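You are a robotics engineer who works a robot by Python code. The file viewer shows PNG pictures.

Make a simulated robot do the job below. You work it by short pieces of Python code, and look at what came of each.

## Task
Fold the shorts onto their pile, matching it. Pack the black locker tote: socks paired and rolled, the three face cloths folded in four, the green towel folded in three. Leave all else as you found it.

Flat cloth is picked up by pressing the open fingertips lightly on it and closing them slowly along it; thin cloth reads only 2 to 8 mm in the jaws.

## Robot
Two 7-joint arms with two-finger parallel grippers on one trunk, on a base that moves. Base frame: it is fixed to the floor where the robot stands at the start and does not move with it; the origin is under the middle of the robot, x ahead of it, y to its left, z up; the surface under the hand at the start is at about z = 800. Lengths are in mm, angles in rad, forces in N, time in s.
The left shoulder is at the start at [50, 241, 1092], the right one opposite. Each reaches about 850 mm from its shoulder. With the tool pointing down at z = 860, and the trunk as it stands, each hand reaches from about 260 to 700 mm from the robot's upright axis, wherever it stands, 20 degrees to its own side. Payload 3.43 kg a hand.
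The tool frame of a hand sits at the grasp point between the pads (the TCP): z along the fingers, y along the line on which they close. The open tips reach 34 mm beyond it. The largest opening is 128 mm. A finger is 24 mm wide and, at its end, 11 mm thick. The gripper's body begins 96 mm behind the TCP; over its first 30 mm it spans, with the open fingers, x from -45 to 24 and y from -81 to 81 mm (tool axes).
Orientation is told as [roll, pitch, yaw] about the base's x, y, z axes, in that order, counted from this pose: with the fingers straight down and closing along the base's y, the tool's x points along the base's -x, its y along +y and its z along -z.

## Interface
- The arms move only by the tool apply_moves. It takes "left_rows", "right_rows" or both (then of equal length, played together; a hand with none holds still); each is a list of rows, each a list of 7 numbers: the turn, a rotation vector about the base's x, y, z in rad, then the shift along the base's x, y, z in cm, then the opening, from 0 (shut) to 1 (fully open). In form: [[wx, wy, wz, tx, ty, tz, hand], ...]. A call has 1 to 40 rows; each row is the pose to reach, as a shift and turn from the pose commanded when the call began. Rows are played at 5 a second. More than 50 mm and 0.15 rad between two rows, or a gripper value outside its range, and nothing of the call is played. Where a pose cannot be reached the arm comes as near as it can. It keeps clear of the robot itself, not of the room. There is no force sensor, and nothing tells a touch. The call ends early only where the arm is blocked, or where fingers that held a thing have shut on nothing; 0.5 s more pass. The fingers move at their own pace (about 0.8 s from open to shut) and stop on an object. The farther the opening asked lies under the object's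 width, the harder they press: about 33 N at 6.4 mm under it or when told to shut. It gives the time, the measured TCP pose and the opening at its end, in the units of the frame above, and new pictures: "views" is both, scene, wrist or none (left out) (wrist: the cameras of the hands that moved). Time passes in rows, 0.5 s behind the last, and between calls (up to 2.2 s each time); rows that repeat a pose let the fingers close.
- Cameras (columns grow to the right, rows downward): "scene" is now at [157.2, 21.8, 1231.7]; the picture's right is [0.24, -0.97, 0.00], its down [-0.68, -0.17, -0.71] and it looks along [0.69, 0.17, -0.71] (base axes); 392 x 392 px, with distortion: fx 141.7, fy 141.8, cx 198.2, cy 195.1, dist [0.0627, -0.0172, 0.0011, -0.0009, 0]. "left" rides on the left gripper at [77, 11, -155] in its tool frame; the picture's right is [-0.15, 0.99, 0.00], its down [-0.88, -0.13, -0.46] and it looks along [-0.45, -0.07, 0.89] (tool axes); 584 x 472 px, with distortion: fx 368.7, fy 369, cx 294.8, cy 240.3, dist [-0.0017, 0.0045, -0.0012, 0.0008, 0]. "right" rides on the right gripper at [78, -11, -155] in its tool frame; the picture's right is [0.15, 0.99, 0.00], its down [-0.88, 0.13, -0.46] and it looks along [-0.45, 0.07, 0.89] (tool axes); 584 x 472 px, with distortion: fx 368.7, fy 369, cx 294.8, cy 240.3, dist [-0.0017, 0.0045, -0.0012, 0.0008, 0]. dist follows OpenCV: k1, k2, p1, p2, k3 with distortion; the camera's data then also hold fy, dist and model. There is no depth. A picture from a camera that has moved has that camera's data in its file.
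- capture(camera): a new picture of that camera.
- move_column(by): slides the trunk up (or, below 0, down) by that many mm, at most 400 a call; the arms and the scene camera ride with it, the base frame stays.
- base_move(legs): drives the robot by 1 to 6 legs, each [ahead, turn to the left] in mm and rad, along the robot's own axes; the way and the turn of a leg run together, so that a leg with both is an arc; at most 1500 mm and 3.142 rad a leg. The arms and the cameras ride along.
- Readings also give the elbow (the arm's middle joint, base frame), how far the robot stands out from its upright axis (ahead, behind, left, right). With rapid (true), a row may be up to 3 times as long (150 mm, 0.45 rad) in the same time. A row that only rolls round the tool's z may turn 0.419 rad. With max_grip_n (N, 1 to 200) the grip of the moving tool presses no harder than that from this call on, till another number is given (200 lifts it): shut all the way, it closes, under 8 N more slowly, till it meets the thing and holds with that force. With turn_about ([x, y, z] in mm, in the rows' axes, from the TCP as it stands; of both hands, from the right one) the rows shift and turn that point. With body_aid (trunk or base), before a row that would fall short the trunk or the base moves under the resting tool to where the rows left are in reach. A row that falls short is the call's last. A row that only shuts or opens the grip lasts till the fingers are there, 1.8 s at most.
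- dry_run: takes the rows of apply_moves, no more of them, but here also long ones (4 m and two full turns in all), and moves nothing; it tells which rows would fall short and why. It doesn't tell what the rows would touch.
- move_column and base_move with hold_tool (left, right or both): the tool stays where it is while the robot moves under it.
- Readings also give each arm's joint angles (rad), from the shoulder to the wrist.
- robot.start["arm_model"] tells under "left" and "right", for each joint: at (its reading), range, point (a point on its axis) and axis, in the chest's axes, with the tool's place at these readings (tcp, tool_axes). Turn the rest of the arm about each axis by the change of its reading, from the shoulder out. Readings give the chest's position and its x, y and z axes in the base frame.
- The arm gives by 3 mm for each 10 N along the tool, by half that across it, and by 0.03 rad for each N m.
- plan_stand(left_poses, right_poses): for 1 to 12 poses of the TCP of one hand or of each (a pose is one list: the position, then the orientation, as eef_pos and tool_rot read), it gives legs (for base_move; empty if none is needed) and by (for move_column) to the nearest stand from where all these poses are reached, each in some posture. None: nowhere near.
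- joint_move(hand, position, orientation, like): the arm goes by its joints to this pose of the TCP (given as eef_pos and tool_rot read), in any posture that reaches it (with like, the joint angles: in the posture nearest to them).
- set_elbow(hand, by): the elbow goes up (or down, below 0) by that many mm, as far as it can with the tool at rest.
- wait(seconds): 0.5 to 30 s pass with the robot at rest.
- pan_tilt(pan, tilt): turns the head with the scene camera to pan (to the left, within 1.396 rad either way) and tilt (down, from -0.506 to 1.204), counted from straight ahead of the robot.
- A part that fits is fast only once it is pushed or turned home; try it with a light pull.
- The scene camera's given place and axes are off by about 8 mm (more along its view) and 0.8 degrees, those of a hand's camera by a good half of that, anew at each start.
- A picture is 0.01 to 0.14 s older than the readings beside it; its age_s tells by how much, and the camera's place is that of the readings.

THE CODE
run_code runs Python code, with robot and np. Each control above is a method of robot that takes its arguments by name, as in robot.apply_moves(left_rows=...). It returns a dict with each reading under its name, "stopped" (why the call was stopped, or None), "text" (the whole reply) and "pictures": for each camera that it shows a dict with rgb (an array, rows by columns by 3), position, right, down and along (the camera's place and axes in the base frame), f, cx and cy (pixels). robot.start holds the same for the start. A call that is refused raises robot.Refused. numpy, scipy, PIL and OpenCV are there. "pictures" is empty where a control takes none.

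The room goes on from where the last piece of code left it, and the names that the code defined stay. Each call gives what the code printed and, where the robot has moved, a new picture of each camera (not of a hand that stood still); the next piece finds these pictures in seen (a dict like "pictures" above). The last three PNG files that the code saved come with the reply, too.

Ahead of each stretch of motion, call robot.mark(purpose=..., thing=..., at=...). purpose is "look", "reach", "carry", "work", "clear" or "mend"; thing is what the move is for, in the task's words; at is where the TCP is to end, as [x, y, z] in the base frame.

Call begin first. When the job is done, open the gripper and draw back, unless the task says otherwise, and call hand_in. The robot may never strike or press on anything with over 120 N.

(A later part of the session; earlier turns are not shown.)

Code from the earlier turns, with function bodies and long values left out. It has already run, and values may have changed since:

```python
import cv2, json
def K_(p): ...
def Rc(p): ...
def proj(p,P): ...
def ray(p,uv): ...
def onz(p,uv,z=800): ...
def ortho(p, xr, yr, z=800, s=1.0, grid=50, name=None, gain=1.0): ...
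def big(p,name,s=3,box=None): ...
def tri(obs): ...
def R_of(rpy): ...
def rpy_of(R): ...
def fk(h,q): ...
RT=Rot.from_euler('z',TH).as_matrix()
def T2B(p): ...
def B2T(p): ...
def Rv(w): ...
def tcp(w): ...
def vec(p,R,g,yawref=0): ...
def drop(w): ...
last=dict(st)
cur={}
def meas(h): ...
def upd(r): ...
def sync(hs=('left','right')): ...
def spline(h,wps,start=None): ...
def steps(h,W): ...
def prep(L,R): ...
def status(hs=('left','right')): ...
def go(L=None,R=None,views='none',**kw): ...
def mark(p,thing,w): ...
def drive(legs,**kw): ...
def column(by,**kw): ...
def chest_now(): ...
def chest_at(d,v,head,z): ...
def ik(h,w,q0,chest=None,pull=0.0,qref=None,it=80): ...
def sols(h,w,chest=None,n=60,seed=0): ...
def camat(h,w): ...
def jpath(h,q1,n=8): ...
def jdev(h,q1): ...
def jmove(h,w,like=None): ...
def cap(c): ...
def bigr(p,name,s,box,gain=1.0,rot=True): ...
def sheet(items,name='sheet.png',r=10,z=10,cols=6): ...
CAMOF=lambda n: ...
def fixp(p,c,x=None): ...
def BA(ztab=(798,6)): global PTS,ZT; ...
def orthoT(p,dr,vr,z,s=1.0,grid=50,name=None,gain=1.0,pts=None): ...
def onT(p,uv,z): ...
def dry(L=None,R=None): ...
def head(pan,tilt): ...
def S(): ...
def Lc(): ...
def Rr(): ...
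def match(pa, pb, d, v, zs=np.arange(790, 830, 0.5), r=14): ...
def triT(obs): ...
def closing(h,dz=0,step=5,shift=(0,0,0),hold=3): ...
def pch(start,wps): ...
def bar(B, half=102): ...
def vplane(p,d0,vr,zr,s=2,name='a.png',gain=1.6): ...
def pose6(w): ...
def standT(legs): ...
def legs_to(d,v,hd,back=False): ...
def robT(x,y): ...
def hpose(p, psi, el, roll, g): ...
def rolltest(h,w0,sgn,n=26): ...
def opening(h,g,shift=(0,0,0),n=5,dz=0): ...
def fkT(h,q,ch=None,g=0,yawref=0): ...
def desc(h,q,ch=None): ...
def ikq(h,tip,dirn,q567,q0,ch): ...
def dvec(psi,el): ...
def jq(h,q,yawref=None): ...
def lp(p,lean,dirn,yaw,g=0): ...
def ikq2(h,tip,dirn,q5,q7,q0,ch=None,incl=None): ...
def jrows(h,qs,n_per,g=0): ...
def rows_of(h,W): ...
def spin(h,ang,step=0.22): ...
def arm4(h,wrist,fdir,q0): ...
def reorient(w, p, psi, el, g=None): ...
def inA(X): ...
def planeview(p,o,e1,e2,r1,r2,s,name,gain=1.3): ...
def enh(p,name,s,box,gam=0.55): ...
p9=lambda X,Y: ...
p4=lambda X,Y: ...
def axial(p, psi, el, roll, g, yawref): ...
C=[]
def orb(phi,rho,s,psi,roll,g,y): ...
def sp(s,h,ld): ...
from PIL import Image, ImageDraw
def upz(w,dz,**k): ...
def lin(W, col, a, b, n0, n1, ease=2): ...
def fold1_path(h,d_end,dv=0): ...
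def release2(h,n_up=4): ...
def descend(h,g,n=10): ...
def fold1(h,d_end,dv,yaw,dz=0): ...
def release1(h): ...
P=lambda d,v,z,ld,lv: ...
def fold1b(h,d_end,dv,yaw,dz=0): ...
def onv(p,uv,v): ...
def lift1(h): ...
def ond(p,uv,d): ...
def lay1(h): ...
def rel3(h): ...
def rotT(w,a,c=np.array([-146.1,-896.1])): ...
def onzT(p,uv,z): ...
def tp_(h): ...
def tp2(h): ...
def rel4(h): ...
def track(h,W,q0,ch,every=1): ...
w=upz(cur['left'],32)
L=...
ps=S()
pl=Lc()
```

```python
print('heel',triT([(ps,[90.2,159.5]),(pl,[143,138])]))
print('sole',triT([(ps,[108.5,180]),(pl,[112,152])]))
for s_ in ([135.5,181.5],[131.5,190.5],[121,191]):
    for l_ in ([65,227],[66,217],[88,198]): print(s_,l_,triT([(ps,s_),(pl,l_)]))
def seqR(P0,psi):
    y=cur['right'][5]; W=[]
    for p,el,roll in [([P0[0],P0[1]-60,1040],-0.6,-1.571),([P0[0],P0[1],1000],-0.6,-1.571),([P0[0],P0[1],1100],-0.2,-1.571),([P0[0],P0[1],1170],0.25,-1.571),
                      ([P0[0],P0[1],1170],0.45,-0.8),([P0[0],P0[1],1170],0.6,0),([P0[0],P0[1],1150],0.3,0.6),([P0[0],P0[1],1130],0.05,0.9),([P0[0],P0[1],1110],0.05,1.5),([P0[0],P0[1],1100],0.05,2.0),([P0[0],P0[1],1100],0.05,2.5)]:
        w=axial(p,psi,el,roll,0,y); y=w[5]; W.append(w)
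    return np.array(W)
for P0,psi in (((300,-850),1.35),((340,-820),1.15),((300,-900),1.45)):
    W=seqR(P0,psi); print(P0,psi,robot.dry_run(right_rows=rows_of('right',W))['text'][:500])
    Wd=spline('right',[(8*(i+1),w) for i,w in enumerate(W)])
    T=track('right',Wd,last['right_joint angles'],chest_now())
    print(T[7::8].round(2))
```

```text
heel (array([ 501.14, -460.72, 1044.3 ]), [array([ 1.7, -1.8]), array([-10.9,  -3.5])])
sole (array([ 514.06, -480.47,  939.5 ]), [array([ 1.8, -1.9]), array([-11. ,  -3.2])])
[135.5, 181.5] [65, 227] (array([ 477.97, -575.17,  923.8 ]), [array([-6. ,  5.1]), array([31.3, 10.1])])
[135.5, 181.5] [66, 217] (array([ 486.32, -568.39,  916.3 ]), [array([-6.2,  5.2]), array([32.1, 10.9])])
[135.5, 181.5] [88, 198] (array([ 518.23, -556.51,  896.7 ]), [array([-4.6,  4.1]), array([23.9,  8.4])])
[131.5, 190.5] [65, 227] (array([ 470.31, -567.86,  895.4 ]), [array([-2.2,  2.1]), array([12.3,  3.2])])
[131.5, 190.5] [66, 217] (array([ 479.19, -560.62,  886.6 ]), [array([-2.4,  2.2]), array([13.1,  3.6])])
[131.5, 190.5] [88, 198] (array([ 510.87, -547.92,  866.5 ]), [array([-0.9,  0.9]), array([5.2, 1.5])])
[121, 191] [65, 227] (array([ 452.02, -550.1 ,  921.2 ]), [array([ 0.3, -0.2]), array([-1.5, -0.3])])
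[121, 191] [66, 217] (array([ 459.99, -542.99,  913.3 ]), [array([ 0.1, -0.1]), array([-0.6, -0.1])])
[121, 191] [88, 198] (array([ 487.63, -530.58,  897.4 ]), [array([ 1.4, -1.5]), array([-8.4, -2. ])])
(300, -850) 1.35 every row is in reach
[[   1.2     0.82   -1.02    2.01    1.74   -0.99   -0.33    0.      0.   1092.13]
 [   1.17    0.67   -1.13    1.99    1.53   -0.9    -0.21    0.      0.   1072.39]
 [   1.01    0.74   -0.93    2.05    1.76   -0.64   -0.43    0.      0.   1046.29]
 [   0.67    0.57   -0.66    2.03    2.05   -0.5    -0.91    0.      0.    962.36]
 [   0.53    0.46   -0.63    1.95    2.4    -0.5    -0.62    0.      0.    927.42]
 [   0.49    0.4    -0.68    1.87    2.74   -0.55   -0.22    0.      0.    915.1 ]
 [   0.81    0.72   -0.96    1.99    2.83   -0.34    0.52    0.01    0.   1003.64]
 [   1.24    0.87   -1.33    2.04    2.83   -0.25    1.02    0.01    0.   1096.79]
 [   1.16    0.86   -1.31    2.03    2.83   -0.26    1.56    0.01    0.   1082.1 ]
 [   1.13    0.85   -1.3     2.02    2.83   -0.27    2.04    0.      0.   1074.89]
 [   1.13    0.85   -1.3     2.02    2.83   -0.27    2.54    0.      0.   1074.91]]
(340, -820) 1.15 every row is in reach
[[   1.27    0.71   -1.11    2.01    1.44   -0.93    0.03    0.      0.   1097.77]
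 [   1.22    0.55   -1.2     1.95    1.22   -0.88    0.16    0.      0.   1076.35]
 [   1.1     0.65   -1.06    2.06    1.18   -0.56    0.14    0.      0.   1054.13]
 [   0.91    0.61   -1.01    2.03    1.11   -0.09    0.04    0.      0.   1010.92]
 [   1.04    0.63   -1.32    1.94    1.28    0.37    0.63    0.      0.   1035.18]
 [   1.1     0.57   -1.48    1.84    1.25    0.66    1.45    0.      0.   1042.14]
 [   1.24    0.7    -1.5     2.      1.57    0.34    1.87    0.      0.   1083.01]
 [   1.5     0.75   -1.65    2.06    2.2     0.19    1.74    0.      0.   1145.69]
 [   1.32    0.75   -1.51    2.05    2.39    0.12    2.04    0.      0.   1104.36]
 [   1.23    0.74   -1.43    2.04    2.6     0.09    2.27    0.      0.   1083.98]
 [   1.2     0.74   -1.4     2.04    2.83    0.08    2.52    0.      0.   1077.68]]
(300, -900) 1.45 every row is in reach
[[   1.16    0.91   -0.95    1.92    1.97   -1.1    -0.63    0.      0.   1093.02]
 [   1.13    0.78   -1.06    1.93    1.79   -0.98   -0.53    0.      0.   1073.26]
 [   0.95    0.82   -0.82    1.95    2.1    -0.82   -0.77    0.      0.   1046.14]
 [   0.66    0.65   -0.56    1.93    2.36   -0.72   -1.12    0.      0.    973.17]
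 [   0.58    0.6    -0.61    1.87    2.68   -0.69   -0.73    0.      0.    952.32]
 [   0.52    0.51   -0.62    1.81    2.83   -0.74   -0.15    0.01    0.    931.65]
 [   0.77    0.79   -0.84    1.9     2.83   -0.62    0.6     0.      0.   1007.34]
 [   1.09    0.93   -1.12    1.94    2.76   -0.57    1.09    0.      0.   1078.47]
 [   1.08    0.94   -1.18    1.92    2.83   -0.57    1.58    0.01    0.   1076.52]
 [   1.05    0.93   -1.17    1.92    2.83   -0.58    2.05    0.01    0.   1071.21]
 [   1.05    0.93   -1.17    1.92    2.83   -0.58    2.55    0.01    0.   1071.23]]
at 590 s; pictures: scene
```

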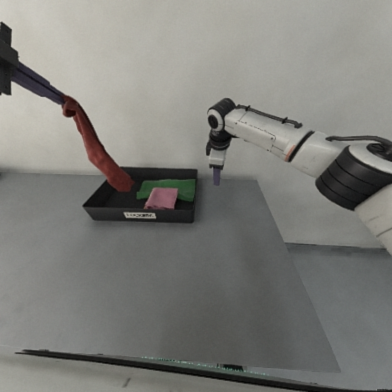

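```python
def seqR(P0,psi,psi2,elc=-0.4,rmax=2.9):
    y=4.3; W=[]; r0=-1.5*np.pi
    c=np.array([P0[0],P0[1],1000])
    K=[(c-130*dvec(psi,elc),psi,elc,r0),(c,psi,elc,r0),([*P0,1100],psi,-0.1,r0),([*P0,1170],psi,0.25,r0),
       ([*P0,1170],psi,0.45,r0+0.8),([*P0,1170],psi,0.6,r0+1.6),([*P0,1160],psi,0.35,r0+2.2),([*P0,1140],psi2,0.12,r0+2.8)]
    K+=[([*P0,1120],psi2,0.08,r) for r in np.linspace(r0+3.5,rmax,7)]
    for p,ps_,el,roll in K:
        w=axial(p,ps_,el,roll,0,y); y=w[5]; W.append(w)
    return np.array(W)
for P0,psi,psi2 in (((340,-820),1.15,1.12),((340,-820),1.05,1.1),((360,-800),1.05,1.05),((340,-860),1.1,1.05)):
    W=seqR(P0,psi,psi2)
    Wd=spline('right',[(10*(i+1)+10,w) for i,w in enumerate(W)])
    idx=list(range(4,len(Wd),5))
    print(P0,psi,robot.dry_run(right_rows=rows_of('right',Wd[idx]))['text'][:600])
    T=track('right',Wd,last['right_joint angles'],chest_now())
    print(T[19::10].round(2))
```

```text
(340, -820) 1.15 right hand would fall short: row 4 (row 4: joint 7 at its end (1 is at the shoulder); short by 9.0 mm and 0.14 rad; another posture of the arm reaches the last pose; with body_aid the robot looks for a place from which the rows are in reach)
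[[   1.16    1.07   -1.14    2.26    1.57   -0.58   -2.97    0.01    0.28 1105.58]
 [   1.44    0.68   -1.61    2.      1.05   -0.36   -2.73    0.      0.   1129.1 ]
 [   1.3     0.74   -1.39    2.06    0.89   -0.22   -2.64    0.      0.   1102.59]
 [   0.97    0.64   -1.07    2.03    0.68   -0.05   -2.65    0.      0.   1023.59]
 [   0.88    0.58   -1.12    1.94    0.98    0.23   -2.27    0.      0.    998.1 ]
 [   0.98    0.55   -1.33    1.84    1.11    0.56   -1.59    0.      0.   1013.93]
 [   1.09    0.67   -1.34    1.98    1.42    0.28   -1.18    0.      0.   1050.22]
 [   1.35    0.74   -1.52    2.08    2.32    0.21   -1.29    0.      0.   1112.38]
 [   1.26    0.74   -1.44    2.07    2.64    0.16   -0.96    0.      0.   1091.42]
 [   1.21    0.73   -1.39    2.07    2.83    0.14   -0.49    0.      0.   1081.55]
 [   1.21    0.73   -1.39    2.07    2.83    0.14    0.2     0.      0.   1081.49]
 [   1.21    0.73   -1.39    2.07    2.83    0.14    0.88    0.      0.   1081.43]
 [   1.21    0.73   -1.39    2.07    2.83    0.14    1.57    0.      0.   1081.41]
 [   1.21    0.73   -1.39    2.07    2.83    0.14    2.25    0.      0.   1081.43]
 [   1.21    0.73   -1.39    2.07    2.83    0.14    2.94    0.      0.   1081.48]]
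(340, -820) 1.05 right hand would fall short: row 30, 31, 32 (row 30: the arm would meet the robot's body; short by 0.0 mm and 0.105 rad; another posture of the arm reaches the last pose; with body_aid the robot looks for a place from which the rows are in reach)
[[   1.34    1.1    -1.35    2.38    1.19   -0.51   -2.79    0.      0.   1131.25]
 [   1.21    0.65   -1.37    2.08    0.82   -0.59   -2.61    0.      0.   1076.24]
 [   1.1     0.68   -1.18    2.14    0.65   -0.44   -2.51    0.      0.   1056.62]
 [   0.82    0.56   -0.95    2.11    0.38   -0.23   -2.49    0.      0.    987.52]
 [   0.63    0.44   -0.87    2.01    0.67    0.02   -2.18    0.      0.    938.64]
 [   0.71    0.45   -1.05    1.9     0.97    0.34   -1.68    0.      0.    952.6 ]
 [   0.49    0.32   -0.66    2.06    1.2    -0.3    -1.4     0.      0.    907.9 ]
 [   0.49    0.2    -0.47    2.09    1.1    -0.76   -0.7     0.      0.    901.52]
 [   0.4     0.06   -0.37    2.09    1.07   -0.92   -0.12    0.      0.    885.25]
 [   0.35   -0.09   -0.27    2.09    1.04   -1.06    0.47    0.      0.    880.26]
 [   0.31   -0.24   -0.18    2.09    0.99   -1.2     1.06    0.      0.    884.02]
 [   0.29   -0.37   -0.1     2.09    0.94   -1.31    1.66    0.03    0.    893.41]
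 [   0.29   -0.37   -0.1     2.09    0.94   -1.31    2.35    0.03    0.    893.4 ]
 [   0.29   -0.37   -0.09    2.09    0.93   -1.34    2.97    9.67    0.06  893.04]
 [   0.55   -0.37    0.37    2.12    0.68   -1.93    2.97  173.72    0.81  923.96]]
(360, -800) 1.05 right hand would fall short: row 30, 31, 32 (row 30: the arm would meet the robot's body; short by 0.0 mm and 0.192 rad; another posture of the arm reaches the last pose; with body_aid the robot looks for a place from which the rows are in reach)
[[   1.35    1.     -1.35    2.3     1.14   -0.54   -2.75    0.      0.   1126.47]
 [   1.24    0.57   -1.39    1.97    0.84   -0.57   -2.62    0.      0.   1078.12]
 [   1.13    0.6    -1.2     2.05    0.67   -0.43   -2.53    0.      0.   1056.39]
 [   0.87    0.48   -0.97    2.01    0.4    -0.21   -2.52    0.      0.    988.84]
 [   0.69    0.37   -0.9     1.91    0.7     0.04   -2.21    0.      0.    944.28]
 [   0.78    0.39   -1.09    1.8     0.99    0.37   -1.68    0.      0.    961.41]
 [   0.56    0.26   -0.7     1.96    1.22   -0.28   -1.43    0.      0.    914.2 ]
 [   0.49    0.07   -0.47    2.03    0.96   -0.78   -0.7     0.      0.    897.9 ]
 [   0.39   -0.09   -0.35    2.03    0.94   -0.96   -0.16    0.      0.    885.35]
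 [   0.33   -0.27   -0.24    2.03    0.89   -1.12    0.38    0.      0.    888.7 ]
 [   0.31   -0.37   -0.18    2.03    0.86   -1.2     1.      0.03    0.    895.58]
 [   0.31   -0.37   -0.18    2.03    0.86   -1.2     1.68    0.03    0.    895.56]
 [   0.31   -0.37   -0.18    2.03    0.86   -1.2     2.37    0.03    0.    895.55]
 [   0.3    -0.37   -0.15    2.03    0.85   -1.23    2.97   14.12    0.08  894.76]
 [   0.47   -0.37    0.24    2.06    0.67   -1.75    2.97  164.59    0.79  913.4 ]]
(340, -860) 1.1 right hand would fall short: row 4 (row 4: joint 7 at its end (1 is at the shoulder); short by 9.0 mm and 0.122 rad; another posture of the arm reaches the last pose; with body_aid the robot looks for a place from which the rows are in reach)
[[   0.83    1.13   -0.76    2.31    1.59   -0.69   -2.97    0.02    0.34 1076.73]
 [   1.4     0.8    -1.57    2.08    1.06   -0.37   -2.77    0.      0.   1123.22]
 [   1.27    0.86   -1.36    2.13    0.92   -0.21   -2.66    0.      0.   1103.56]
 [   0.91    0.75   -1.01    2.1     0.69   -0.04   -2.65    0.      0.   1024.98]
 [   0.82    0.68   -1.06    2.01    0.98    0.24   -2.27    0.      0.    999.29]
 [   0.93    0.66   -1.28    1.91    1.1     0.55   -1.59    0.      0.   1013.27]
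 [   1.05    0.79   -1.29    2.06    1.41    0.28   -1.16    0.      0.   1051.73]
 [   1.33    0.87   -1.5     2.16    2.38    0.24   -1.36    0.      0.   1113.51]
 [   1.22    0.86   -1.4     2.16    2.68    0.18   -1.01    0.      0.   1090.96]
 [   1.17    0.85   -1.35    2.16    2.83    0.17   -0.5     0.      0.   1081.72]
 [   1.17    0.85   -1.35    2.16    2.83    0.17    0.19    0.      0.   1081.66]
 [   1.17    0.85   -1.35    2.16    2.83    0.17    0.87    0.      0.   1081.6 ]
 [   1.17    0.85   -1.35    2.16    2.83    0.17    1.56    0.      0.   1081.58]
 [   1.17    0.85   -1.35    2.16    2.83    0.17    2.25    0.      0.   1081.6 ]
 [   1.17    0.85   -1.35    2.16    2.83    0.17    2.93    0.      0.   1081.65]]
at 590 s; pictures: scene
```

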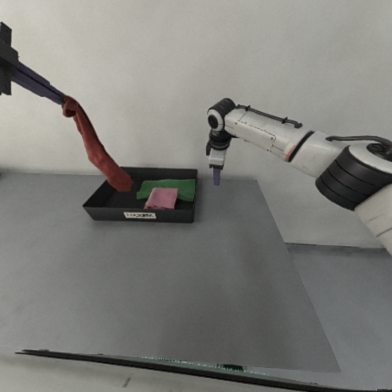

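```python
sync()
r0=-1.5*np.pi
c=np.array([352,-810,1005.])
wpre=axial(c-135*dvec(1.05,-0.4),1.05,-0.4,r0,85,4.3); print(wpre,cur['right'])
mid=(cur['right']+wpre)/2; mid[:3]=[390,-985,1030]
R=spline('right',[(14,mid),(30,wpre)])
R[:,5]=lin(R.copy(),5,cur['right'][5],wpre[5],0,30,3)[:,5]
L=spline('left',[(8,[455,-530,1305,0.95,-0.03,-1.62,0]),(22,[372,-715,1326,0.95,-0.12,-1.72,0]),(30,[362,-745,1326,0.95,-0.14,-1.75,0])])
if dry(L,R):
    robot.mark(purpose='mend',thing='the socks',at=[round(float(x),1) for x in tcp(wpre)])
    r=go(L,R)
```

```text
[ 290.13 -917.86 1057.57    0.58    1.02    4.19   85.  ] [ 516.25 -960.21  970.57    0.34   -0.07    1.36   70.  ]
{'left': (18.1, 0.013), 'right': (14.1, 0.109)} 30 every row is in reach
left meas [ 362.4  -745.21 1325.35    0.95   -0.14   -1.75    4.7 ] err [ 0.4  -0.21 -0.65] q [2.225, 0.757, -1.211, 1.862, 1.445, -1.7, -0.613]
right meas [ 290.14 -917.97 1057.89    0.58    1.02    4.19   85.2 ] err [ 0.01 -0.11  0.32] q [1.321, 1.061, -1.3, 2.344, 1.216, -0.543, -2.813]
t 596.6 base [-146.87 -896.16 1163.2 ] head -0.043
at 597 s; pictures: scene, right, left
```

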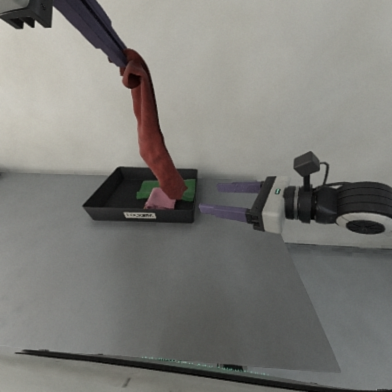

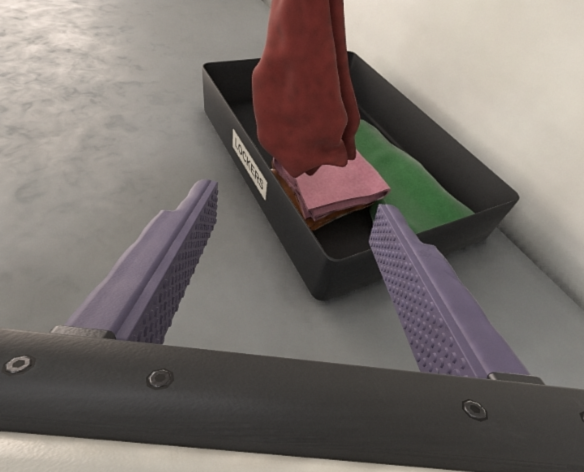

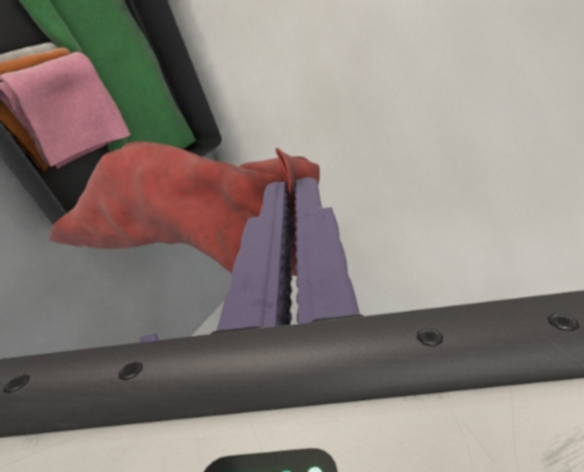

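```python
ps=fixp(cap('scene'),'scene'); pl=fixp(cap('left'),'left'); pr=fixp(cap('right'),'right')
def gridimg(p,name,s,box,gam=0.6,step=10):
    a=(255*(p['rgb']/255.)**gam).astype(np.uint8); im=Image.fromarray(a).crop(box); im=np.array(im.resize((int(im.width*s),int(im.height*s)),Image.BICUBIC))
    for x in range((box[0]//step+1)*step,box[2],step):
        X=int((x+0.5-box[0])*s); cv2.line(im,(X,0),(X,8),(255,255,0),1); cv2.putText(im,str(x),(X-12,20),0,0.38,(255,255,0),1)
    for y in range((box[1]//step+1)*step,box[3],step):
        Y=int((y+0.5-box[1])*s); cv2.line(im,(0,Y),(8,Y),(255,255,0),1); cv2.putText(im,str(y),(10,Y+4),0,0.38,(255,255,0),1)
    Image.fromarray(im).save(name)
gridimg(ps,'s.png',10,(120,110,210,215))
gridimg(pr,'r.png',5,(220,0,400,200))
gridimg(pl,'l.png',4,(30,120,280,290),step=20)
```

```text
at 597 s; pictures: s.png, r.png, l.png
```

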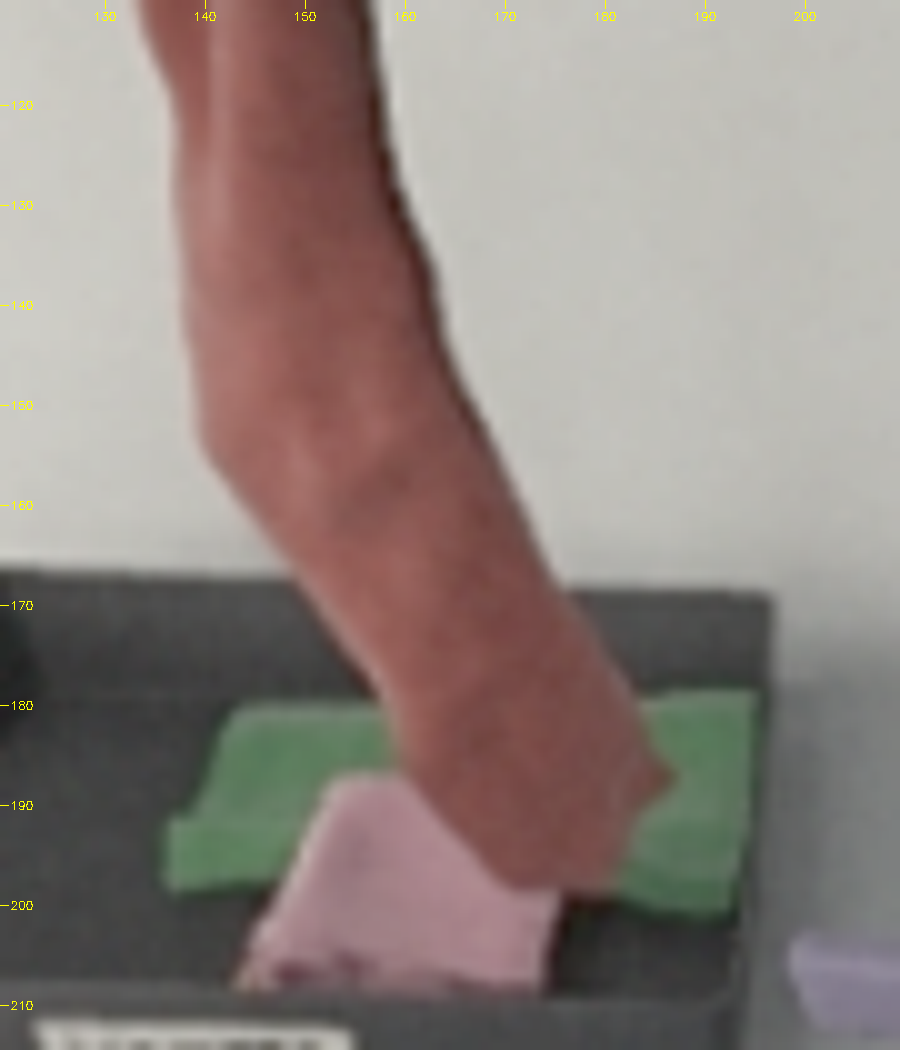

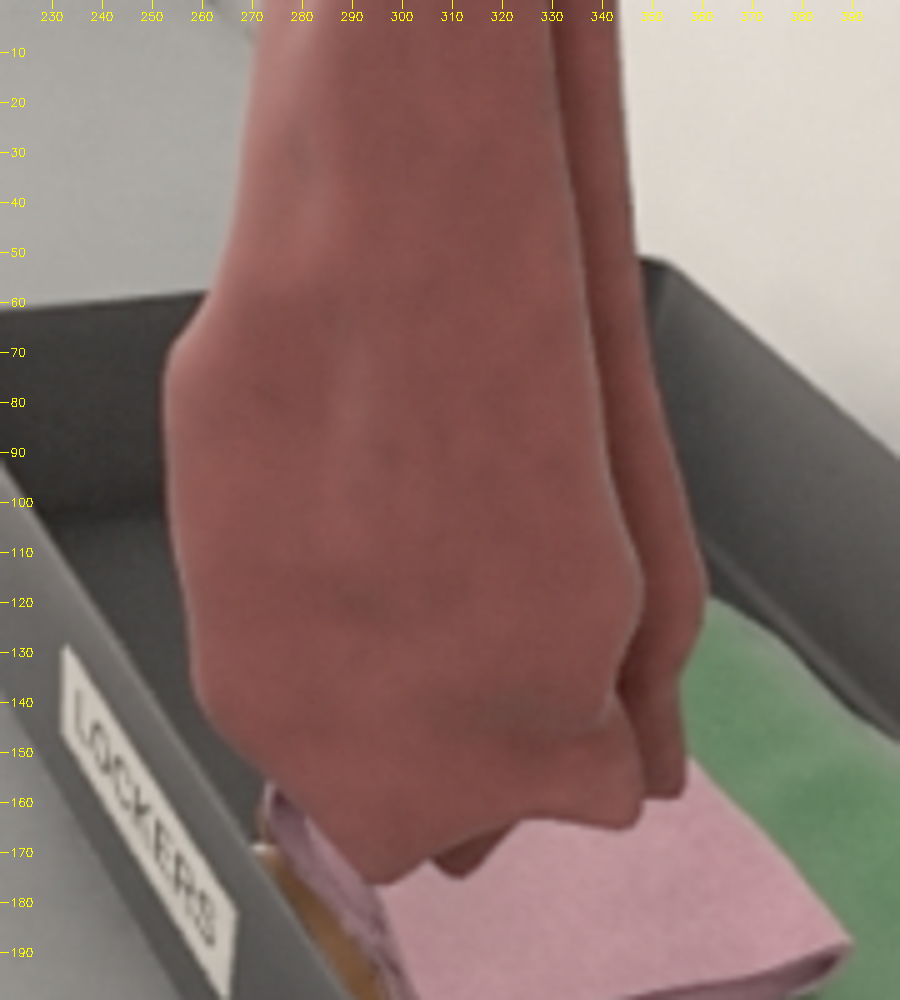

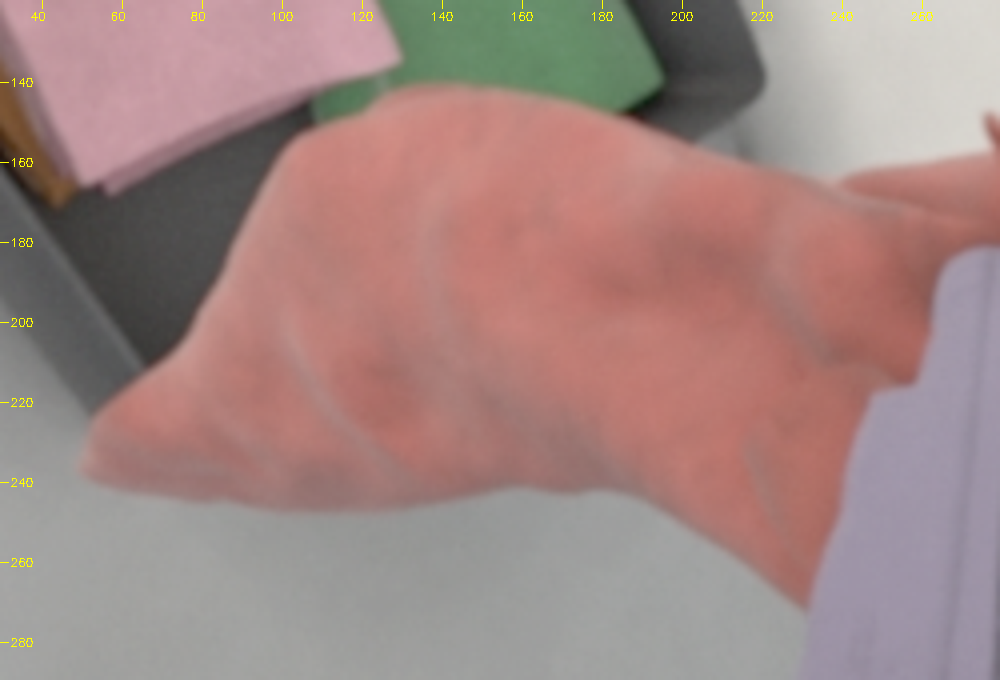

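```python
for n,a,b in (('A',[187,187],[346,162]),('B',[180.5,198.5],[296,176]),('C',[169.5,198],[260,140]),('D',[160,186],[253,74]),('E',[183,179],[348,117])):
    print(n,triT([(ps,a),(pr,b)]))
print('heel',triT([(ps,[139.5,154]),(pl,[135,141])]))
print('toe',triT([(ps,[180.5,198.5]),(pl,[50,236])]),triT([(pr,[296,176]),(pl,[50,236])]),triT([(pr,[260,140]),(pl,[53,226])]),triT([(pr,[253,74]),(pl,[76,205])]))
# edge curves by epipolar match
def edgepts(img_pts_r,curve_s):
    cs=np.array(curve_s,float); t=np.linspace(0,len(cs)-1,300); C=np.c_[np.interp(t,np.arange(len(cs)),cs[:,0]),np.interp(t,np.arange(len(cs)),cs[:,1])]
    for b in img_pts_r:
        best=min(((np.linalg.norm(triT([(ps,list(a)),(pr,b)])[1][1]),tuple(a)) for a in C[::4]))
        print(b,np.round(best[1],1),triT([(ps,list(best[1])),(pr,b)])[0].round(0),round(best[0],1))
edgepts([[329,0],[334,40],[339,80],[347,115]],[[158,125],[163,140],[167,151],[175,168],[182,179],[187,187]])
edgepts([[271,2],[267,40],[260,62],[253,80],[257,120]],[[140,154],[148,166],[157,178],[160,186],[169.5,198]])
```

```text
A (array([ 383.79, -841.72, 1010.1 ]), [array([-0. , -0.2]), array([-0.5,  0.7])])
B (array([ 349.41, -821.91,  987.1 ]), [array([-0.1, -0.3]), array([-0.5,  0.9])])
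C (array([ 326.22, -792.24, 1009.5 ]), [array([-0. , -0.1]), array([-0.3,  0.5])])
D (array([ 326.28, -770.68, 1056.8 ]), [array([-0. , -0.1]), array([-0.1,  0.2])])
E (array([ 381.74, -830.63, 1045.8 ]), [array([-0. , -0.4]), array([-1. ,  1.4])])
heel (array([ 394.07, -714.93, 1129.4 ]), [array([ 2.6, -2.4]), array([-12.7,  -4.6])])
toe (array([ 342.58, -812.96,  981.8 ]), [array([-2.9,  2.2]), array([11.8,  3.7])]) (array([ 347.02, -808.69,  974.7 ]), [array([-11. ,   2.6]), array([10.4, -2.3])]) (array([ 333.83, -785.91, 1005.5 ]), [array([ 4.5, -1.3]), array([-4.4,  1.2])]) (array([ 341.87, -762.36, 1055.2 ]), [array([13.4, -4.7]), array([-13.3,   3.3])])
[329, 0] [171.9 161.3] [ 360. -808. 1120.] 0.6
[334, 40] [174.5 167. ] [ 368. -811. 1097.] 0.1
[339, 80] [178.3 173.3] [ 374. -819. 1072.] 0.4
[347, 115] [181.6 178.4] [ 385. -826. 1045.] 0.6
[271, 2] [150.6 169.4] [ 349. -745. 1098.] 0.3
[267, 40] [156.3 177.1] [ 342. -760. 1077.] 0.0
[260, 62] [158.7 182.5] [ 334. -766. 1064.] 0.1
[253, 80] [161.  187.2] [ 325. -773. 1053.] 0.4
[257, 120] [166.6 194.3] [ 325. -786. 1025.] 0.1
at 597 s; pictures: none, as the robot has not moved
```

```python
w0=cur['left'].copy()
w1=rotT(w0,-1.05,np.array([362.,-762.])); w1[:2]+=[30,-14]; print(w1)
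L=spline('left',[(16,w1)])
if dry(L):
    r=go(L)
    ps=fixp(cap('scene'),'scene'); pr=fixp(cap('right'),'right')
    gridimg(ps,'s.png',10,(120,110,215,215))
    gridimg(pr,'r.png',4,(190,0,420,240))
```

```text
[ 406.75 -767.54 1326.      0.35   -0.89   -2.8     0.  ]
{'left': (5.9, 0.101)} 16 every row is in reach
left meas [ 406.9  -767.51 1325.65    0.35   -0.89   -2.81    4.3 ] err [ 0.16  0.03 -0.35] q [1.899, 0.712, -0.944, 1.175, 2.002, -1.588, -2.009]
t 600.6 base [-146.87 -896.16 1162.4 ] head -0.043
at 601 s; pictures: scene, left, s.png, r.png
```

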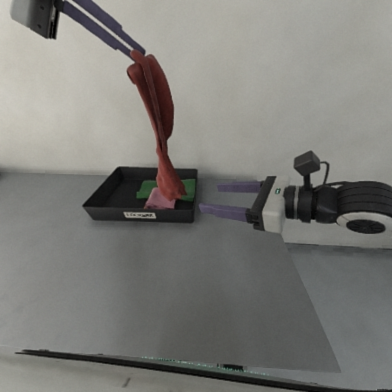

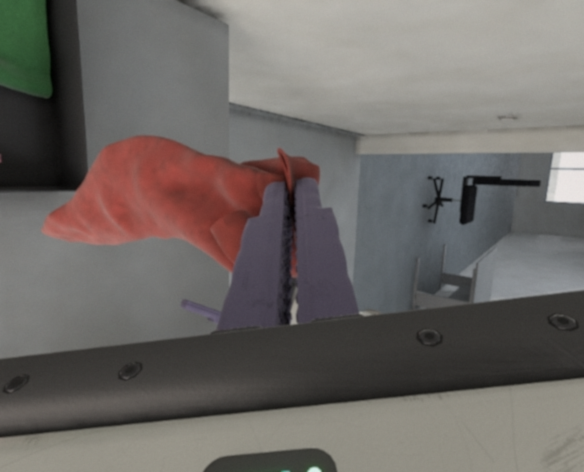

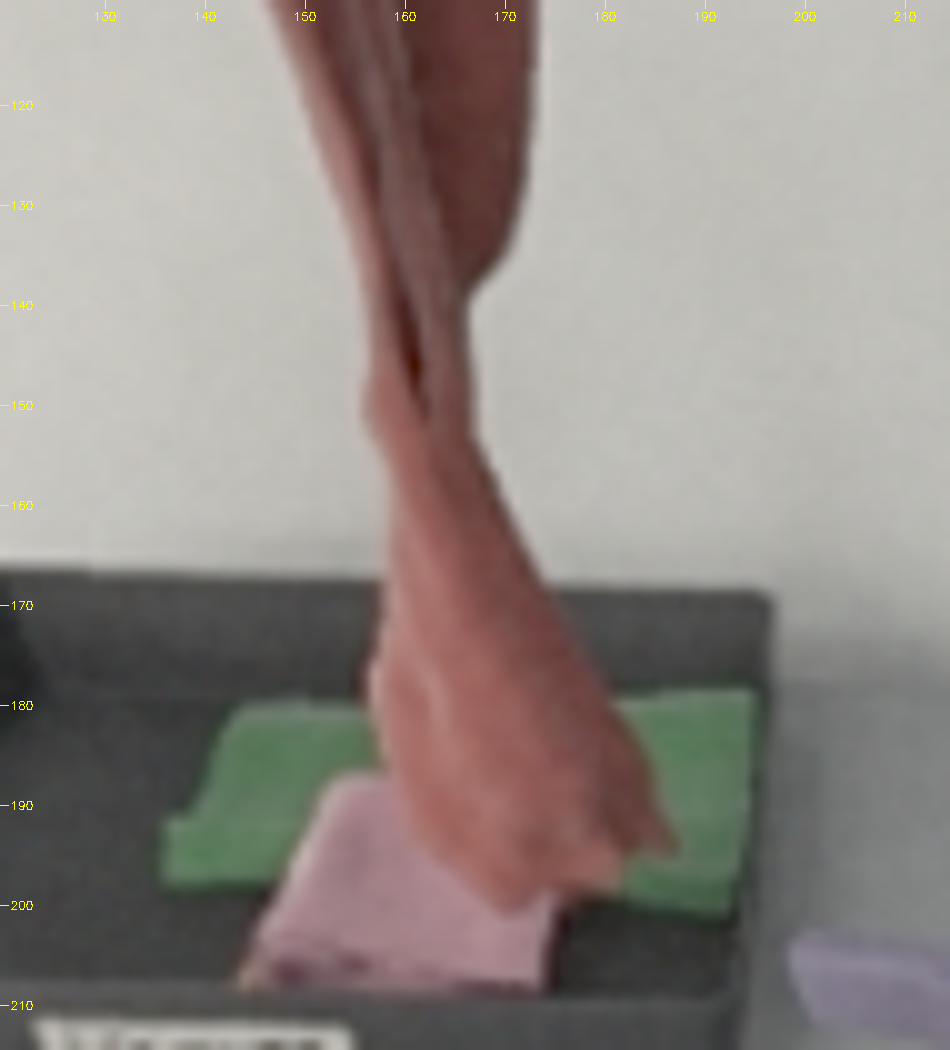

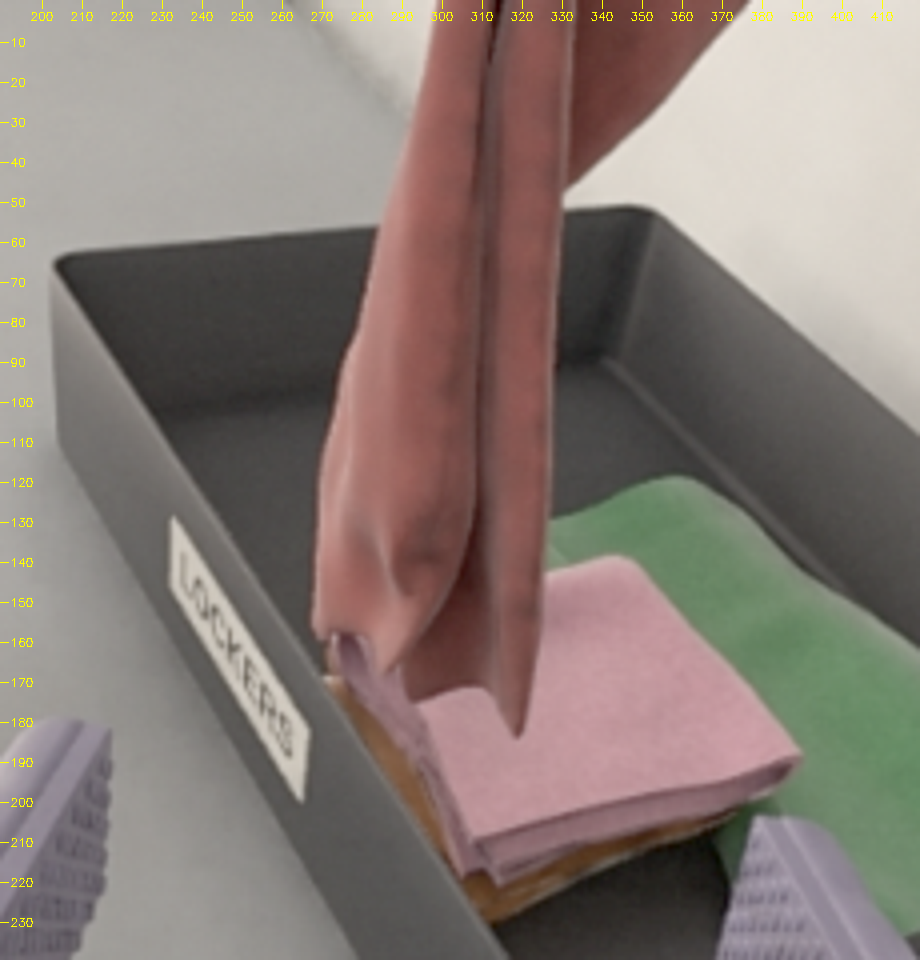

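```python
P={}
for n,a,b in (('An',[182,197.5],[286,168]),('Af',[187,194.5],[319,184]),('Bn',[171,200.5],[270,159]),('Bf',[177,199.5],[294,174])):
    P[n],res=triT([(ps,a),(pr,b)]); print(n,P[n],res)
edgepts([[331,10],[329,60],[327,100],[326,140]],[[166,140],[167,153],[174,167],[181,179],[185,187],[187,194.5]])
edgepts([[288,50],[279,80],[271,110],[269,140]],[[158.5,160],[156,178],[158,187],[163,195],[171,200.5]])
# scene outline on the plane through the toes
def onplane(p,uv,P0,n):
    o=B2T(p['position']); out=[]
    for d in ray(p,uv):
        dT=d@RT; out.append(o+dT*((P0-o)@n)/(dT@n))
    return np.array(out)
psi=1.1; ax=dvec(psi,0); n=np.array([np.sin(psi),-np.cos(psi),0]); P0=(P['An']+P['Af']+P['Bn']+P['Bf'])/4
O=onplane(ps,[[174,167],[181,179],[185,187],[184.5,196],[174,200],[163,195],[158,187],[156,178]],P0,n)
print(P0); print(np.c_[(O-P0)@ax,O[:,2]].round(0))
for k,v in P.items(): print(k,((v-P0)@ax).round(),((v-P0)@n).round(),v[2].round())
```

```text
An [ 332.05 -831.11 1007.8 ] [array([-0.1, -0.3]), array([-0.6,  1. ])]
Af [ 359.66 -843.77  995.  ] [array([0., 0.]), array([ 0.1, -0.2])]
Bn [ 337.68 -791.92  986.4 ] [array([-0. , -0.2]), array([-0.3,  0.5])]
Bf [ 355.62 -807.75  975.7 ] [array([-0.1, -0.4]), array([-0.9,  1.4])]
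[331, 10] [171.7 162.4] [ 364. -806. 1114.] 0.6
[329, 60] [176.4 171.1] [ 363. -816. 1086.] 0.7
[327, 100] [180.1 177.5] [ 362. -826. 1062.] 0.9
[326, 140] [184. 185.] [ 362. -836. 1034.] 0.5
[288, 50] [156.4 175.4] [ 366. -751. 1065.] 0.7
[279, 80] [157.2 183.4] [ 361. -750. 1038.] 0.1
[271, 110] [160.3 190.7] [ 352. -758. 1015.] 0.4
[269, 140] [166. 197.] [ 344. -775.  995.] 0.0
[ 346.25 -818.64  991.22]
[[   5. 1108.]
 [ -16. 1074.]
 [ -28. 1049.]
 [ -23. 1010.]
 [  25.  969.]
 [  74.  970.]
 [  90. 1001.]
 [  89. 1040.]]
An -18.0 -7.0 1008.0
Af -16.0 23.0 995.0
Bn 20.0 -20.0 986.0
Bf 14.0 3.0 976.0
at 601 s; pictures: none, as the robot has not moved
```

```python
sync(['right'])
tipc=P0+36.5*ax+1*n; tipc[2]=1011.7
wc=axial(tipc,1.14,-0.35,r0,76,4.3)
wm=axial(tipc-70*dvec(1.1,-0.35),1.09,-0.37,r0,85,4.3)
R=spline('right',[(6,wm),(12,wc)])
C=[]
for g in (60,44,28,12,0,0):
    w=wc.copy(); w[6]=g; C.append(w)
R=np.vstack([R,C])
if dry(None,R):
    mark('mend','the socks',wc)
    r=go(None,R)
    ps=fixp(cap('scene'),'scene'); pr=fixp(cap('right'),'right')
    gridimg(ps,'s.png',8,(120,100,235,215))
    gridimg(pr,'r.png',2.6,(150,0,450,340),step=20)
```

```text
Traceback (most recent call last):
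  File "code232", line 1, in <module>
    sync(['right'])
    ~~~~^^^^^^^^^^^
  File "code7", line 28, in sync
    g=cur[h][6]; cur[h]=meas(h); cur[h][6]=g
                        ~~~~^^^
  File "code7", line 21, in meas
    def meas(h): return vec(last[h+'_eef_pos'],R_of(last[h+'_tool_rot']),last[h+'_finger_gap'],cur[h][5] if h in cur else 0)
                        ~~~^^^^^^^^^^^^^^^^^^^^^^^^^^^^^^^^^^^^^^^^^^^^^^^^^^^^^^^^^^^^^^^^^^^^^^^^^^^^^^^^^^^^^^^^^^^^^^^^^
  File "code7", line 16, in vec
    return np.array([*tip,ad,av,y,g])
           ~~~~~~~~^^^^^^^^^^^^^^^^^^
ValueError: setting an array element with a sequence. The requested array has an inhomogeneous shape after 1 dimensions. The detected shape was (12,) + inhomogeneous part.
at 601 s; pictures: none, as the robot has not moved
```

```python
O=np.array([453.,0,0])
print(meas('left'),meas('right'))
import types
used=set()
def names(co):
    s=set(co.co_names)
    for k in co.co_consts:
        if isinstance(k,types.CodeType): s|=names(k)
    return s
for f in (go,dry,prep,rows_of,steps,vec,Rv,tcp,axial,spline,sync,meas,status,upd,fixp,cap,triT,tri,ray,proj,ik,fk,chest_now,orthoT,ortho,mark,drive,column,R_of):
    used|=names(f.__code__)
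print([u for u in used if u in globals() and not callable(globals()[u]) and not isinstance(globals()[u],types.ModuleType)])
assert abs(meas('left')[0]-406.9)<1
sync(['right'])
tipc=P0+36.5*ax+1*n; tipc[2]=1011.7
wc=axial(tipc,1.14,-0.35,r0,76,4.3)
wm=axial(tipc-70*dvec(1.1,-0.35),1.09,-0.37,r0,85,4.3)
R=spline('right',[(6,wm),(12,wc)])
C=[]
for g in (60,44,28,12,0,0):
    w=wc.copy(); w[6]=g; C.append(w)
R=np.vstack([R,C]); print(tipc); dry(None,R)
```

```text
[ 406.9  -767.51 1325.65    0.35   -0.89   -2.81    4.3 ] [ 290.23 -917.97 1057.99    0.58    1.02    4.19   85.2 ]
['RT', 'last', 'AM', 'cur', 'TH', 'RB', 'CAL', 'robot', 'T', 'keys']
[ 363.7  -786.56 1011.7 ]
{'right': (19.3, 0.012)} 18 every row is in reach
at 601 s; pictures: scene
```

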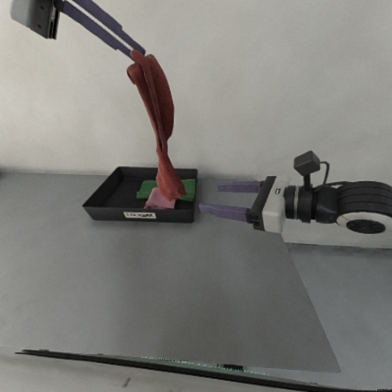

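```python
mark('mend','the socks',wc)
r=go(None,R)
ps=fixp(cap('scene'),'scene'); pr=fixp(cap('right'),'right')
gridimg(ps,'s.png',8,(120,100,235,215))
gridimg(pr,'r.png',2.6,(150,0,450,340),step=20)
```

```text
right meas [ 364.03 -786.57 1011.89    0.51    1.1     4.28    4.3 ] err [ 0.33 -0.01  0.19] q [1.407, 0.562, -1.564, 1.895, 0.977, -0.356, -2.677]
t 610.4 base [-146.87 -896.16 1162.9 ] head -0.043
at 610 s; pictures: scene, right, s.png, r.png
```

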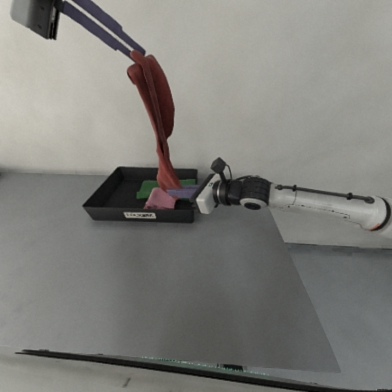

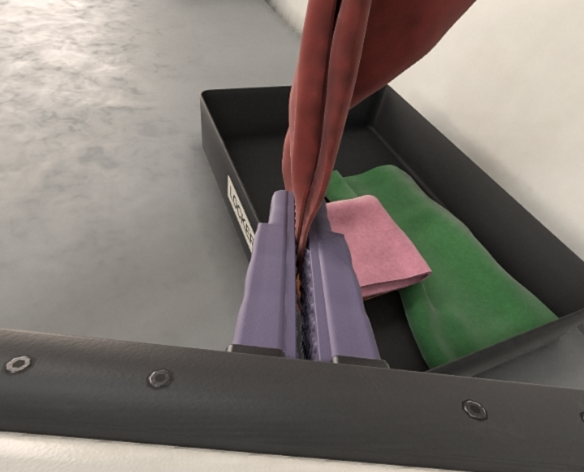

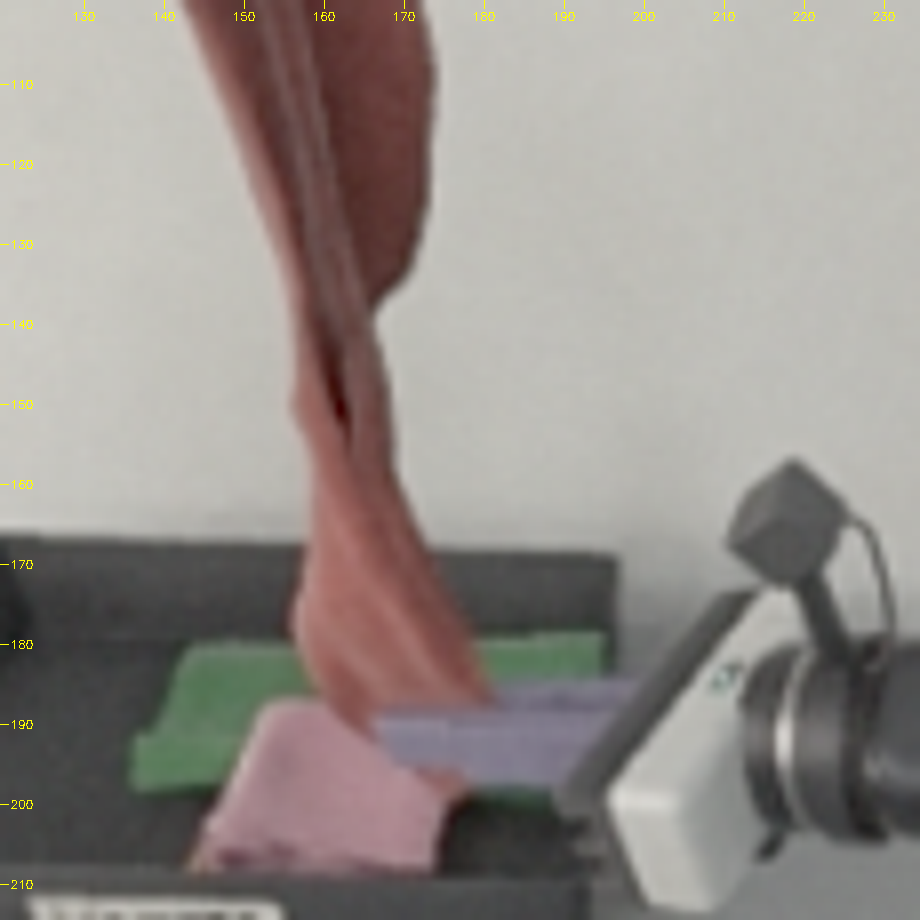

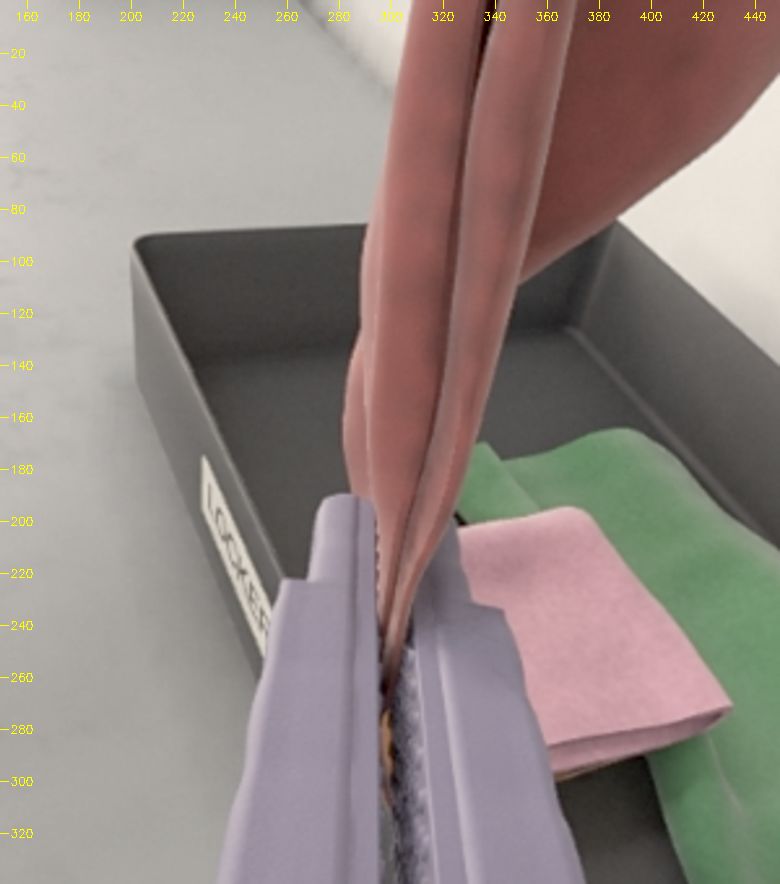

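```python
sync()
def relL(Tp,psi,el,phi,rho,s):
    a=dvec(psi,el); nn=np.array([-np.sin(psi),np.cos(psi),0]); up=np.cross(a,nn)
    return np.array(Tp)+s*a+rho*(np.cos(phi)*up+np.sin(phi)*nn)
Tp=cur['right'][:3]; a_=dvec(1.14,-0.35); nn=np.array([-np.sin(1.14),np.cos(1.14),0]); up_=np.cross(a_,nn); dl=cur['left'][:3]-Tp
s0=dl@a_; rho0=np.hypot(dl@nn,dl@up_); phi0=np.arctan2(dl@nn,dl@up_); print(s0,rho0,phi0)
Pm=pch([*Tp,1.14,-0.35,phi0,rho0,s0],[(9,[385,-785,1055,1.12,-0.2,0.45,280,-75]),(19,[410,-785,1130,1.1,0.05,1.25,235,-75]),(30,[385,-795,1185,1.1,0.28,2.25,205,-60])])
R=[];y=cur['right'][5]
for p in Pm: w=axial(p[:3],p[3],p[4],r0,0,y); y=w[5]; R.append(w)
R=np.array(R)
L=spline('left',[(30,[0,0,0,0.3,-0.95,-2.8,0])])
L[:,:3]=[relL(p[:3],p[3],p[4],*p[5:]) for p in Pm]
print(L[[4,8,13,18,24,29]])
dry(L,R)
print(track('left',L,last['left_joint angles'],chest_now())[4::5].round(2))
print(track('right',R,last['right_joint angles'],chest_now())[4::5].round(2))
```

```text
-74.50313490169601 308.2664404259774 -0.10041021294925927
[[ 342.04 -758.31 1332.63    0.35   -0.9    -2.8     0.  ]
 [ 265.17 -753.01 1317.      0.34   -0.9    -2.8     0.  ]
 [ 203.41 -754.86 1271.12    0.33   -0.92   -2.8     0.  ]
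 [ 175.59 -753.9  1200.26    0.32   -0.93   -2.8     0.  ]
 [ 194.48 -744.01 1082.71    0.3    -0.95   -2.8     0.  ]
 [ 232.83 -742.32 1044.66    0.3    -0.95   -2.8     0.  ]]
{'left': (21.9, 0.004), 'right': (8.0, 0.028)} 30 every row is in reach
[[   1.9     0.85   -0.89    1.43    2.08   -1.59   -1.85    0.      0.   1243.94]
 [   1.85    1.08   -0.81    1.79    2.21   -1.52   -1.67    0.      0.   1219.88]
 [   1.72    1.31   -0.75    2.09    2.33   -1.37   -1.65    0.      0.   1191.65]
 [   1.54    1.61   -0.81    2.33    2.44   -1.14   -1.88    0.      0.   1176.6 ]
 [   1.36    1.75   -1.09    2.41    2.39   -0.89   -2.25    0.      0.   1180.1 ]
 [   1.28    1.65   -1.18    2.3     2.3    -0.83   -2.34    0.      0.   1171.61]]
[[   1.39    0.57   -1.54    1.88    0.96   -0.3    -2.68    0.      0.   1113.66]
 [   1.34    0.57   -1.46    1.85    0.91   -0.24   -2.66    0.      0.   1102.55]
 [   1.29    0.55   -1.38    1.81    0.86   -0.17   -2.66    0.      0.   1089.9 ]
 [   1.21    0.52   -1.27    1.79    0.8    -0.11   -2.66    0.      0.   1070.05]
 [   1.07    0.5    -1.12    1.83    0.72   -0.08   -2.69    0.      0.   1035.44]
 [   0.99    0.48   -1.04    1.87    0.68   -0.07   -2.71    0.      0.   1016.69]]
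at 610 s; pictures: scene
```

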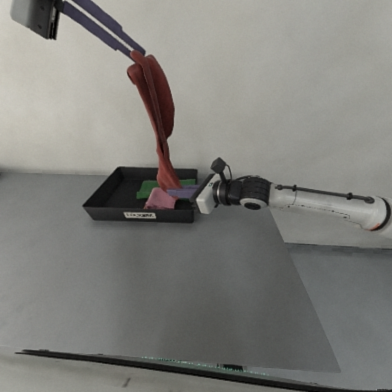

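```python
mark('mend','the socks',L[-1])
r=go(L,R)
ps=fixp(cap('scene'),'scene'); pr=fixp(cap('right'),'right')
gridimg(ps,'s.png',5,(80,80,260,260),step=20)
```

```text
left meas [ 232.84 -742.17 1044.64    0.3    -0.95   -2.8     4.3 ] err [ 0.01  0.15 -0.02] q [1.288, 1.648, -1.192, 2.302, 2.311, -0.824, -2.344]
right meas [ 384.98 -794.56 1184.76    0.84    1.65    4.24    4.3 ] err [-0.02  0.44 -0.24] q [1.005, 0.483, -1.056, 1.871, 0.572, -0.072, -2.59]
t 616.9 base [-146.87 -896.16 1163.1 ] head -0.043
at 617 s; pictures: scene, right, left, s.png
```

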